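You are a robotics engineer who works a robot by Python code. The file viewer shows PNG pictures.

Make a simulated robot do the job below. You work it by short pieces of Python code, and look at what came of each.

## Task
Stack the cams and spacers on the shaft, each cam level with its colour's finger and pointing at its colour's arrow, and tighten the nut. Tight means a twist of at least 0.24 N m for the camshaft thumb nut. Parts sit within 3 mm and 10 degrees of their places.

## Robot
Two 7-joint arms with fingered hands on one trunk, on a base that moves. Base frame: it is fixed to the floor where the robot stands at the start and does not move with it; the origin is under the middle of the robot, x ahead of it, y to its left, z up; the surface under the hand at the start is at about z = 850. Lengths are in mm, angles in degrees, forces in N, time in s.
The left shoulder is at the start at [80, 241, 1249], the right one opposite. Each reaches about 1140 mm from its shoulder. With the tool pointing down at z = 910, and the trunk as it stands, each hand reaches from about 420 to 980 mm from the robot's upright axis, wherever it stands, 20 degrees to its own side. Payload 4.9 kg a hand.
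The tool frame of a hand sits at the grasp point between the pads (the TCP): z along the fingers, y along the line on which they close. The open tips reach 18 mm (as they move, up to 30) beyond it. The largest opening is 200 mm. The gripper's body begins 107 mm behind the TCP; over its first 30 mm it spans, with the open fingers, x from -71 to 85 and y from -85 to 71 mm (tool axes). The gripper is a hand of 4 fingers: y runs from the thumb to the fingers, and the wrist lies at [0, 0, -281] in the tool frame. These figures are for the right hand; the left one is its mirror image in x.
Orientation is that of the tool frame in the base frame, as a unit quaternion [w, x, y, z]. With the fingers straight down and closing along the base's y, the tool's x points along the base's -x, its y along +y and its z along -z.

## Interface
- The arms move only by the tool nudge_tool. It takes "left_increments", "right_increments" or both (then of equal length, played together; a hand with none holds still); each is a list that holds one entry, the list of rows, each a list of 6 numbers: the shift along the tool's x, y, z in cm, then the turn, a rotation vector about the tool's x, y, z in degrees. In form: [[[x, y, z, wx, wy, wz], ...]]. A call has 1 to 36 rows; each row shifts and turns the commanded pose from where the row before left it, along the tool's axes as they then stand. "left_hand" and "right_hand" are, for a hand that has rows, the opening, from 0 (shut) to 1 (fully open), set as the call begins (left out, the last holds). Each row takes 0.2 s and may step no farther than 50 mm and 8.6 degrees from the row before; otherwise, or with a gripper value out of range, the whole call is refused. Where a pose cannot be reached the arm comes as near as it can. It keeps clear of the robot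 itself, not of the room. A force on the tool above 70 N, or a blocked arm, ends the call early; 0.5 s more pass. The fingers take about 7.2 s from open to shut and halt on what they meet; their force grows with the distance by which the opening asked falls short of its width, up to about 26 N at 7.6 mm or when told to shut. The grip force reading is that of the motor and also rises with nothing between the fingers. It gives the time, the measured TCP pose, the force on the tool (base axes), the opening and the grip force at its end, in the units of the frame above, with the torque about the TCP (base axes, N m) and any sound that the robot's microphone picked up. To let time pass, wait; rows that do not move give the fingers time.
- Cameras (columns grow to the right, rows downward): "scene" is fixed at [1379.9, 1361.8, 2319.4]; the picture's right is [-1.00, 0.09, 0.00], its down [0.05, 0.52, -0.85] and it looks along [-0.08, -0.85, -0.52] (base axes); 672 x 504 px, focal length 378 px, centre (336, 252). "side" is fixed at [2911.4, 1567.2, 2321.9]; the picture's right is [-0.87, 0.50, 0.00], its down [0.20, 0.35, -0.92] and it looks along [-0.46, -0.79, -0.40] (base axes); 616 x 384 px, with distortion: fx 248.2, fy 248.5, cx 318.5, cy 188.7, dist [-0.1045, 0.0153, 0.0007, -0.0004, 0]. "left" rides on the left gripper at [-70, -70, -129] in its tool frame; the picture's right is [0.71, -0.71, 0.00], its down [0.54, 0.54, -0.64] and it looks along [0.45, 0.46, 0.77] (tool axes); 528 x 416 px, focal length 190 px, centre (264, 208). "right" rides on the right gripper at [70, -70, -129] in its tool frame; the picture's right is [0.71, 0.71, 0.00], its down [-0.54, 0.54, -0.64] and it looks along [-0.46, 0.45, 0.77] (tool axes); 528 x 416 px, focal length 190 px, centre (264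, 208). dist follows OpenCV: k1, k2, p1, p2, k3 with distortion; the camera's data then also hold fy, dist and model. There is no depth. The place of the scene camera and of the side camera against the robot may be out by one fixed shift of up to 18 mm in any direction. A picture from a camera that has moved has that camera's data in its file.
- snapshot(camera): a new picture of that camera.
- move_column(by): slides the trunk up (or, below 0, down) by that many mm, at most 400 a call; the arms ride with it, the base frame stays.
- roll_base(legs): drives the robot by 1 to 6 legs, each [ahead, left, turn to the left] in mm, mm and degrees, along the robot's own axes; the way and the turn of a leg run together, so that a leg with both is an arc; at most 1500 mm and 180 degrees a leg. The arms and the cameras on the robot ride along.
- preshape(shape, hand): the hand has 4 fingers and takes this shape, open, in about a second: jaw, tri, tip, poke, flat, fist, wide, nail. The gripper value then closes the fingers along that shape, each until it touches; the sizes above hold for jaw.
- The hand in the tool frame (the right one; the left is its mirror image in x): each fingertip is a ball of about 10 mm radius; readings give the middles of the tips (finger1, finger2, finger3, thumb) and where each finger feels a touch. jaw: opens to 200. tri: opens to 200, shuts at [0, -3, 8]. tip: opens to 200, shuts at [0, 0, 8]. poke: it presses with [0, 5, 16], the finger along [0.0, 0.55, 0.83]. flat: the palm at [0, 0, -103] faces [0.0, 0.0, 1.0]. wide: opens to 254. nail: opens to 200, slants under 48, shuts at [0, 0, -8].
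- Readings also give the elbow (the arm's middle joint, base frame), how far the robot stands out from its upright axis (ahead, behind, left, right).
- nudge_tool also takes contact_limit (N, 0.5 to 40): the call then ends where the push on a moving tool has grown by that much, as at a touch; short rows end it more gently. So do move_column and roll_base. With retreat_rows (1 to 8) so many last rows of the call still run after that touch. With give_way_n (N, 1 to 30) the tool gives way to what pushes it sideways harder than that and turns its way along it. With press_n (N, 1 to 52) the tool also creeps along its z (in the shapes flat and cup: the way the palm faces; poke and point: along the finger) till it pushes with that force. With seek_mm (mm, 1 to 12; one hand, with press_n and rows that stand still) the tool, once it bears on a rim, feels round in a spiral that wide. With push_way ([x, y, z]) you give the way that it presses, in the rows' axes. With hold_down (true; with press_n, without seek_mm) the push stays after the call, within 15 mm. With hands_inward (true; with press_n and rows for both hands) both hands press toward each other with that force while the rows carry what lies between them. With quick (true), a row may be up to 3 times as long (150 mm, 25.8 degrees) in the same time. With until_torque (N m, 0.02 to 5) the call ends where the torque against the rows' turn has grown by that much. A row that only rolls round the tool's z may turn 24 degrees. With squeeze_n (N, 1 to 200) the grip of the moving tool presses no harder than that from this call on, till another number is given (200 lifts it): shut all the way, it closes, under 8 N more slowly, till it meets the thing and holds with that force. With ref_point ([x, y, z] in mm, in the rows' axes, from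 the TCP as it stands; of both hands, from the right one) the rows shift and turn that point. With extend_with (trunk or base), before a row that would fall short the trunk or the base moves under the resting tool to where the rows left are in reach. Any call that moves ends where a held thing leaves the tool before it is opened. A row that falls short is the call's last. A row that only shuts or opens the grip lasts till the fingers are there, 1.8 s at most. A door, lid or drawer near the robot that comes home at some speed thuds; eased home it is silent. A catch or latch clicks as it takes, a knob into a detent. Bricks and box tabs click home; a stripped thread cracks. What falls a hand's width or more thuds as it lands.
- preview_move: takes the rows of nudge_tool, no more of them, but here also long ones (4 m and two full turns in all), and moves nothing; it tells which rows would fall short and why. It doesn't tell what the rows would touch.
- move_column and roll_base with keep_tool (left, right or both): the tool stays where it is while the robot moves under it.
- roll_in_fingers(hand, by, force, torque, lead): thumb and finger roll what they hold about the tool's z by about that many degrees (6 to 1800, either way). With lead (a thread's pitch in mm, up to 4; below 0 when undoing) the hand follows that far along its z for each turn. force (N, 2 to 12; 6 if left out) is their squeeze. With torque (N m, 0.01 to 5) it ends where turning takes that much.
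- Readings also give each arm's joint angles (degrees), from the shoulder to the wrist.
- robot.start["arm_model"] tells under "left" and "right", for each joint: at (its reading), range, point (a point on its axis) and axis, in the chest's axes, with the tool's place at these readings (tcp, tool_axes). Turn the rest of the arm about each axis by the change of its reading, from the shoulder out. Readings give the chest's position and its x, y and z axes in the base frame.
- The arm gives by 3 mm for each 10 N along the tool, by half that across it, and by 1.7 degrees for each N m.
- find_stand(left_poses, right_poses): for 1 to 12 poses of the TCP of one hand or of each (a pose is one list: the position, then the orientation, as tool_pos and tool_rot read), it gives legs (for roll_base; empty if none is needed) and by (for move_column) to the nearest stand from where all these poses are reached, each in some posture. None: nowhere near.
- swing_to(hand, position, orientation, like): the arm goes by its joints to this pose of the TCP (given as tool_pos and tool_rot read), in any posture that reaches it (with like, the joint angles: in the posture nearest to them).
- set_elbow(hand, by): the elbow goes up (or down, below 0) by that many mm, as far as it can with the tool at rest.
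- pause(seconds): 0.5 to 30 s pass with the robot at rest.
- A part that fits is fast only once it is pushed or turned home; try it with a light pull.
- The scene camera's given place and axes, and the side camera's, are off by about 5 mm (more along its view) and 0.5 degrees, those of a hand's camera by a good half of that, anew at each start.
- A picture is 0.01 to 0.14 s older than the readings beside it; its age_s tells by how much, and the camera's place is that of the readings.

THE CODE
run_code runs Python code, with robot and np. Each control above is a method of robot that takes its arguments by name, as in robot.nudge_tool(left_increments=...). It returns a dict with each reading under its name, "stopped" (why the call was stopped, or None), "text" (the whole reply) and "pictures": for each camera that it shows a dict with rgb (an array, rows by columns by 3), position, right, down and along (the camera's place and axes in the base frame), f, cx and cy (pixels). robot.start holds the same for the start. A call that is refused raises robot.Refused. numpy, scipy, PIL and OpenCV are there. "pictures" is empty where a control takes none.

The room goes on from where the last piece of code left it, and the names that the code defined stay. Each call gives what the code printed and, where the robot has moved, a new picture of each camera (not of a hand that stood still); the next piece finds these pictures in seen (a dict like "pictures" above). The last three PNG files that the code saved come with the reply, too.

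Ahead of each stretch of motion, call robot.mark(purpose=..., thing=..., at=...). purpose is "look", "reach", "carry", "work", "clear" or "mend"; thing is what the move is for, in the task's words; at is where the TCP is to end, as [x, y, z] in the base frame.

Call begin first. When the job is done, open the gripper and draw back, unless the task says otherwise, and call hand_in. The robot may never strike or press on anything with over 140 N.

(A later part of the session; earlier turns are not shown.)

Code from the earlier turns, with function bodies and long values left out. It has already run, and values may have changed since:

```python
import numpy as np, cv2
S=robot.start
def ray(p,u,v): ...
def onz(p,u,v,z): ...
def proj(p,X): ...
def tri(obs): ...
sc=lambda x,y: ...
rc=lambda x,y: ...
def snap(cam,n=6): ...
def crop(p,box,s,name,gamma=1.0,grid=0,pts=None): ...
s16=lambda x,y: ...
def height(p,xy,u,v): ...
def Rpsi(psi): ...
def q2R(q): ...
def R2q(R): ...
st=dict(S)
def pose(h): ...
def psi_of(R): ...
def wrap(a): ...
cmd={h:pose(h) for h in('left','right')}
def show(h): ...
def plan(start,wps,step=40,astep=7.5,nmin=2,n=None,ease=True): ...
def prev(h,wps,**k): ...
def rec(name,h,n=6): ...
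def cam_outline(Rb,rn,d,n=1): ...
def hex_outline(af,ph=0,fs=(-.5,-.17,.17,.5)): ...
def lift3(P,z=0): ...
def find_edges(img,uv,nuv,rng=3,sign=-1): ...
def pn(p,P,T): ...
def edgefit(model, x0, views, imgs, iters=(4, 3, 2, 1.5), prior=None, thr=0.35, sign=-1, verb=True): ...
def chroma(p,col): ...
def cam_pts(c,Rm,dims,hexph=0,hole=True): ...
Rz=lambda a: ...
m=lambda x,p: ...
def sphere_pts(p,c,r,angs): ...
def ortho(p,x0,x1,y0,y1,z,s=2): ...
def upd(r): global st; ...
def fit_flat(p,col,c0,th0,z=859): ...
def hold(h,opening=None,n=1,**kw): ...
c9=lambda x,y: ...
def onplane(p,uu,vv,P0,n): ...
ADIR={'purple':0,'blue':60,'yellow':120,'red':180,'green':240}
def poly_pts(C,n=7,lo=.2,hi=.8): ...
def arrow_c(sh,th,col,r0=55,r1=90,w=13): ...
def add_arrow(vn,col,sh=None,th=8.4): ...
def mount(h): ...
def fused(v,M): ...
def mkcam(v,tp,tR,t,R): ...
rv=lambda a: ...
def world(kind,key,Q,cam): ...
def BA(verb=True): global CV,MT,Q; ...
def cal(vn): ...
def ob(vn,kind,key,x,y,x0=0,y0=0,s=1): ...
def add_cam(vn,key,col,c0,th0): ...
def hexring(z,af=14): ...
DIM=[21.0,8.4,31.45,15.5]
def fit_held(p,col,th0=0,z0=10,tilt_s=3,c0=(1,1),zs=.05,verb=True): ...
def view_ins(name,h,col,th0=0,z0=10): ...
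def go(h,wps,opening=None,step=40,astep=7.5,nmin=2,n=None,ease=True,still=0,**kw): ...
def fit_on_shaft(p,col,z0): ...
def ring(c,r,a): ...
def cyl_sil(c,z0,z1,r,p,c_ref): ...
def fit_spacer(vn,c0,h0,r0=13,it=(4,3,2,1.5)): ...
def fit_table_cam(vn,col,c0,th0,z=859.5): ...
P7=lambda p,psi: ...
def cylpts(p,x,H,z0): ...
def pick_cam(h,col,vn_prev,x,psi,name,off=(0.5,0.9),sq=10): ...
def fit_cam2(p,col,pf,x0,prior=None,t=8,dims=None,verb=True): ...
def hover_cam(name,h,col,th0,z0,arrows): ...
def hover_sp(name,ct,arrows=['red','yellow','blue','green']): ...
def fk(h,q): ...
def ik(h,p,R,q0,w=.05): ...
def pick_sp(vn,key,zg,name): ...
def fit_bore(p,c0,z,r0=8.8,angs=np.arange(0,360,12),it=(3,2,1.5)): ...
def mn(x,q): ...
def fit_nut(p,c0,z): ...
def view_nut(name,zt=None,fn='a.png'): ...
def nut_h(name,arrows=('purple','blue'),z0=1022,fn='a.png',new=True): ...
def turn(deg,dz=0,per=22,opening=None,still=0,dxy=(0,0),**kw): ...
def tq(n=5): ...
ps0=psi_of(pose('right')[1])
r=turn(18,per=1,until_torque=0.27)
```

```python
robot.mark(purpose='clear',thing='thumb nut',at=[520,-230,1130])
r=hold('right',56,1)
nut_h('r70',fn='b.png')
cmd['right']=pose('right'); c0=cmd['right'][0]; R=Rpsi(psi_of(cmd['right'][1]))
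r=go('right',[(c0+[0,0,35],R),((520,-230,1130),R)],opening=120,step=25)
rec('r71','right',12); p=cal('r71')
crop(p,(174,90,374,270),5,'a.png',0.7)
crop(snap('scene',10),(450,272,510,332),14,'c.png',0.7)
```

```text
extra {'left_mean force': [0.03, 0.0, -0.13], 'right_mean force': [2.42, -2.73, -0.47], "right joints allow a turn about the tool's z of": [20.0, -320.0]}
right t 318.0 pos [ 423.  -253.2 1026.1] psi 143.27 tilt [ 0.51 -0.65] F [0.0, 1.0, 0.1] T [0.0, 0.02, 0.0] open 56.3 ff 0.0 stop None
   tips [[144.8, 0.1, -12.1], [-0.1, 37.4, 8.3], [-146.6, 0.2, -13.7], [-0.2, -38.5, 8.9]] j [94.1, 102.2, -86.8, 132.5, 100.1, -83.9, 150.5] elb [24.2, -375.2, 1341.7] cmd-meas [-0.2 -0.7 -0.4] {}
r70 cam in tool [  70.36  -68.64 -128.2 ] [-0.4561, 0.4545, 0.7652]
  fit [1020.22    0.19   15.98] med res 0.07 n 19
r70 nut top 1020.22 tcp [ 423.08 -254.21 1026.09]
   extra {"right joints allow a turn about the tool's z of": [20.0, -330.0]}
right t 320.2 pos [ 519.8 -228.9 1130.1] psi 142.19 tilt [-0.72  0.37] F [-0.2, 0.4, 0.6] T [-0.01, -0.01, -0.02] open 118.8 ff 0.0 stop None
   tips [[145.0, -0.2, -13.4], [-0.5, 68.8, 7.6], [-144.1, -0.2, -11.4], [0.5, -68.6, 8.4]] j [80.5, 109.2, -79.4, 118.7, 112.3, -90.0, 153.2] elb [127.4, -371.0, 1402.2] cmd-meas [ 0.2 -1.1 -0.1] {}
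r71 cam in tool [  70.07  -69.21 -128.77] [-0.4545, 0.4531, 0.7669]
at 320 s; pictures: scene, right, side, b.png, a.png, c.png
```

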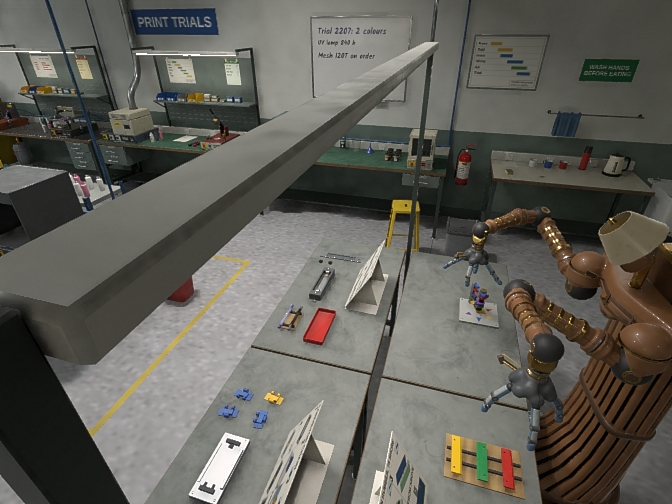

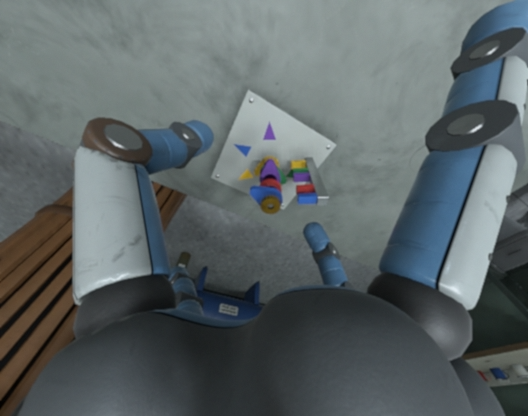

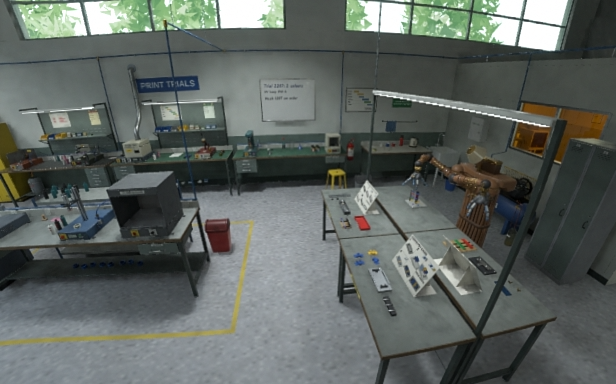

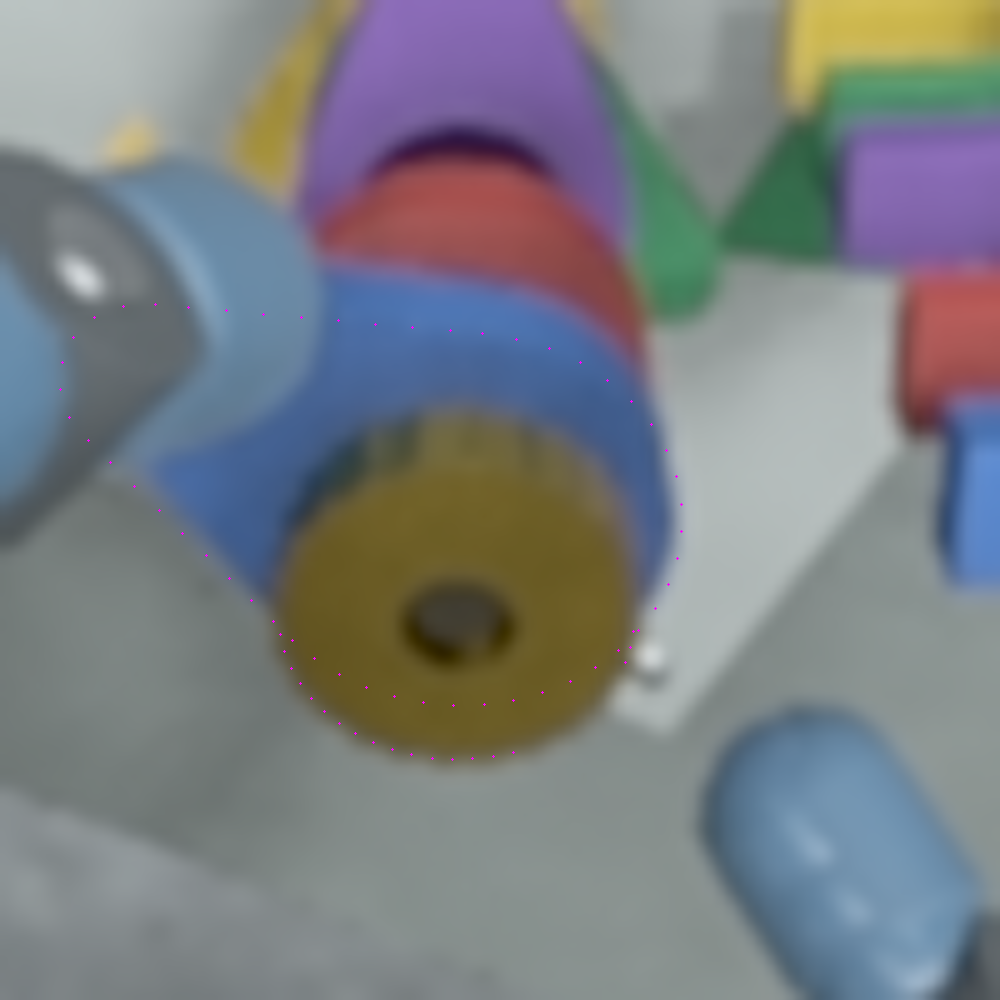

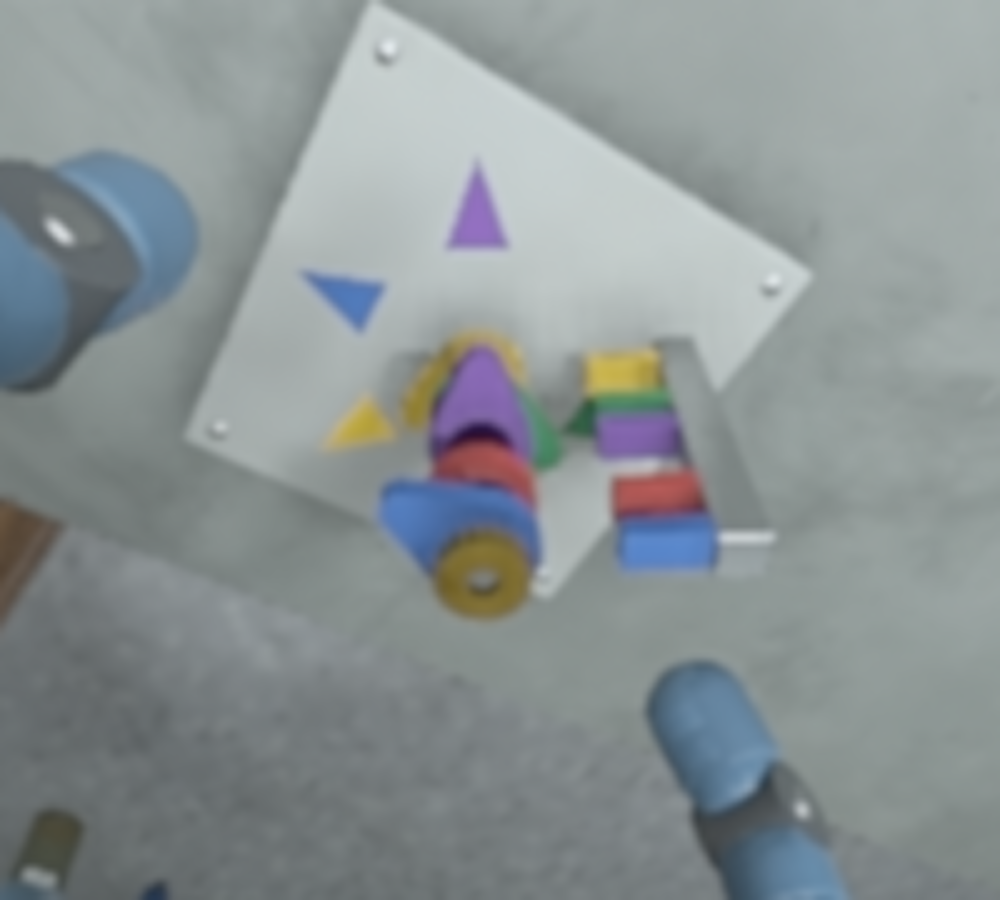

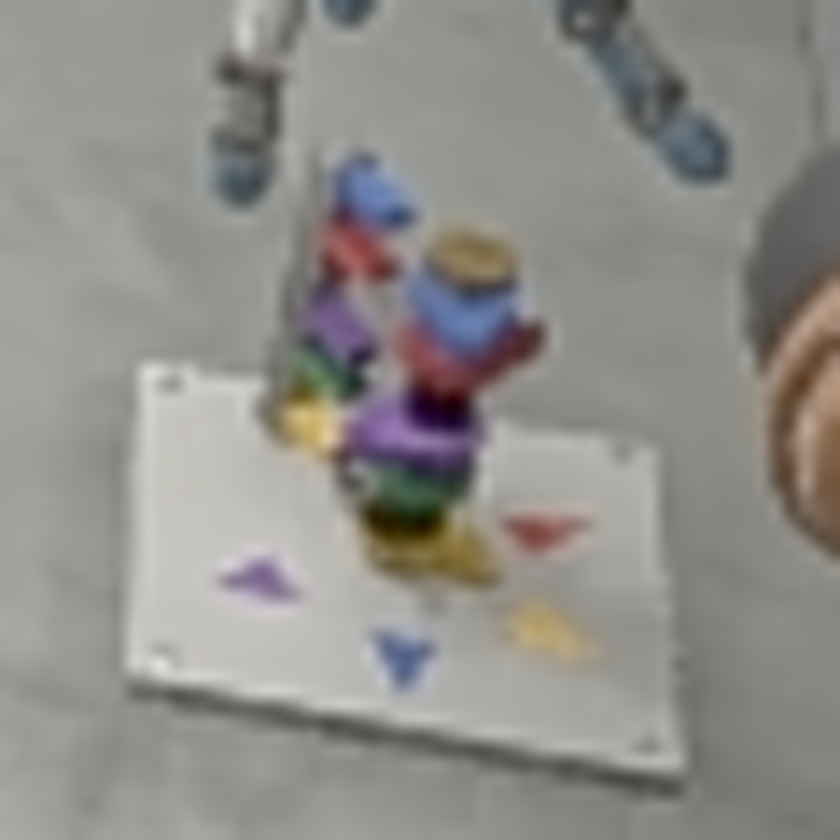

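```python
for c in('purple','blue','yellow'): add_arrow('r71',c,Q['fix'][:3])
BA(False); f=Q['fix']; print(f,'finger tops',Q['fz'])
p=cal('r71'); cols=['yellow','green','purple','red','blue']
for c,vn,z in zip(cols,['r14','r27','r38','r46','r54'],Q['fz']):
    x,_=fit_on_shaft(cal(vn),c,z-1.5); print(c,'dz %.1f'%(x[0]-z),'angle off %.1f'%wrap(x[1]-f[3]-ADIR[c]))
x,_=fit_on_shaft(p,'blue',1005.6); print('blue now dz %.1f angle off %.1f'%(x[0]-Q['fz'][4],wrap(x[1]-f[3]-60)))
pts=np.vstack([cam_pts(np.r_[f[:2],z-1],Rz(f[3]+ADIR[c]),DIM,hole=False)[0][28:] for c,z in zip(cols,Q['fz'])])
crop(p,(234,145,334,220),11,'a.png',0.7,pts=proj(p,pts))
```

```text
r71 purple [ 0.23 -3.95 -1.25 -4.75 -1.94 -3.26]
r71 blue [ 0.84 -3.25  0.36 -6.53 -0.44 -5.81]
r71 yellow [-0.77 -1.7   2.7  -5.15  1.56 -6.73]
rms 0.8542798327233353 [(('r9', 'arrow', ('green', 0)), [-2.8, 0.8]), (('r8', 'post', (1, -1, 1)), [-0.9, -3.0]), (('r1', 'post', (1, -1, 1)), [2.5, -2.4]), (('r1', 'post', (0, -1, 1)), [3.1, -0.6]), (('r2', 'tip', 3), [1.6, 3.5]), (('r14', 'fing', (3, 1)), [-0.6, -3.7]), (('r36', 'arrow', ('green', 0)), [-2.8, -1.7]), (('r53', 'fing', (4, 1)), [3.2, 0.7]), (('r53', 'fing', (4, -1)), [4.4, -1.1]), (('r37', 'arrow', ('green', 0)), [-2.9, -1.6]), (('r71', 'arrow', ('yellow', 0)), [3.5, -2.2])]
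[ 419.32 -248.53  864.41    8.59] finger tops [ 884.74  918.09  938.97  980.48 1007.09]
  fit [882.49 128.36  -0.04   0.25  -0.06] med res 0.07 n 67
yellow dz -2.2 angle off -0.2
  fit [917.23 249.58  -0.24  -0.12  -0.44] med res 0.13 n 61
green dz -0.9 angle off 1.0
  fit [936.43   9.39  -0.14   0.18   0.  ] med res 0.06 n 64
purple dz -2.5 angle off 0.8
  fit [978.87 187.74  -0.56   0.09  -0.34] med res 0.10 n 49
red dz -1.6 angle off -0.9
  fit [1005.56   68.74    0.2     0.13   -0.09] med res 0.09 n 68
blue dz -1.5 angle off 0.2
  fit [1002.17   68.97   -1.43    0.04    0.27] med res 0.13 n 59
blue now dz -4.9 angle off 0.4
at 320 s; pictures: a.png
```

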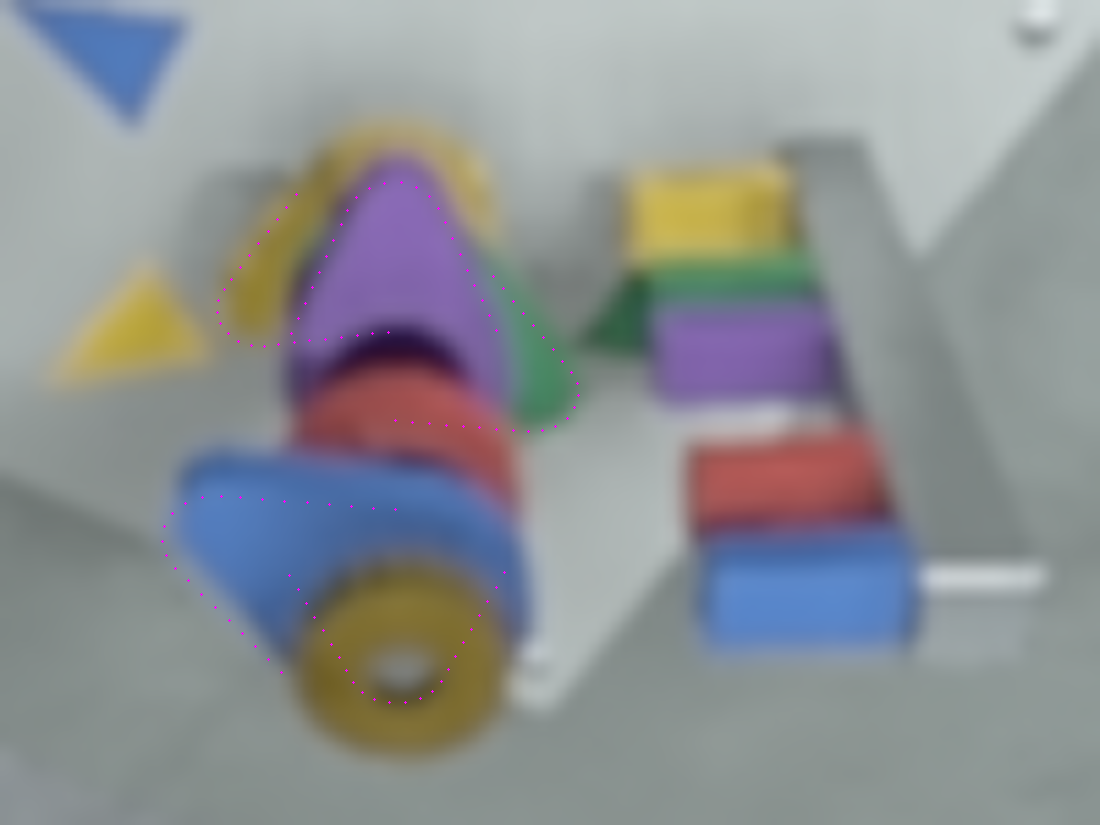

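```python
for c in('purple','blue'): add_arrow('r70',c,Q['fix'][:3])
BA(False); f=Q['fix']
for vn in('r70','r71'):
    p=cal(vn); P,N,T=cam_pts(np.r_[f[:2],1005.5],Rz(f[3]+57),DIM,hole=False)
    v=p['position']-P; v/=np.linalg.norm(v,axis=1)[:,None]; vis=(v*N).sum(1)>0
    W=P-np.outer(vis,[0,0,10]); uv=proj(p,W)
    nutc=proj(p,np.r_[f[:2],1017]); nr=np.linalg.norm(proj(p,np.r_[f[0],f[1]+17,1017])-nutc)
    ok=np.linalg.norm(uv-nutc,axis=1)>nr+2
    if vn=='r70': ok&=~((uv[:,0]<249)&(uv[:,1]<184))
    def m(x,q):
        P,N,T=cam_pts(np.r_[f[:2]+x[3:5],x[0]],Rz(x[1]),np.array(DIM)+x[2]*np.array([1,1,0,0]),hole=False)
        return (P-np.outer(vis,[0,0,10]))[ok],N[ok],T[ok]
    x=edgefit(m,[1005.5,f[3]+57,0,0,0],[p],[chroma(p,'blue')],iters=(3,2,1.5),prior=lambda x:np.repeat(x[3:5]*.3,10))
    print(vn,'blue dz %.1f angle off %.1f'%(x[0]-Q['fz'][4],wrap(x[1]-f[3]-60)))
```

```text
r70 purple [-2.55 -3.23 -3.23 -3.21 -3.39 -3.3 ]
r70 blue [-1.14 -4.69 -1.81 -5.55 -1.21 -5.87]
rms 0.8468771806114045 [(('r9', 'arrow', ('green', 0)), [-2.8, 0.8]), (('r8', 'post', (1, -1, 1)), [-0.9, -3.0]), (('r1', 'post', (1, -1, 1)), [2.5, -2.4]), (('r1', 'post', (0, -1, 1)), [3.1, -0.6]), (('r2', 'tip', 3), [1.5, 3.5]), (('r14', 'fing', (3, 1)), [-0.6, -3.7]), (('r36', 'arrow', ('green', 0)), [-2.8, -1.6]), (('r53', 'fing', (4, 1)), [3.2, 0.8]), (('r53', 'fing', (4, -1)), [4.4, -1.1]), (('r37', 'arrow', ('green', 0)), [-2.9, -1.6]), (('r71', 'arrow', ('yellow', 0)), [3.5, -2.2])]
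  fit [1004.48   65.56    0.02   -0.03    0.41] med res 0.08 n 41
r70 blue dz -2.6 angle off -3.0
  fit [1002.55   68.72   -0.63   -0.02   -0.05] med res 0.11 n 54
r71 blue dz -4.6 angle off 0.1
at 320 s; pictures: none, as the robot has not moved
```

```python
u=Rz(f[3]-90)[:,0]; nn=np.array([u[1],-u[0],0]); w=Q['post'][0]
for vn,(uu,vv) in {'r71':(234+800/11,145+652/11),'r70':(214+985/10,135+586/10)}.items():
    print(vn,'blue finger top in this picture',onplane(cal(vn),uu,vv,f[:3]+nn*w,nn)[2])
p=cal('r71')
x=edgefit(lambda x,q:m(np.r_[x[0],65.6,x[1],0,0],q),[1005,0],[p],[chroma(p,'blue')],iters=(2,1.5))
```

```text
r71 blue finger top in this picture 1005.3487465581816
r70 blue finger top in this picture 1004.1579910397664
  fit [1003.94   -0.29] med res 0.22 n 34
at 320 s; pictures: none, as the robot has not moved
```

Request:
hand_in()

```text
Handed in.
```

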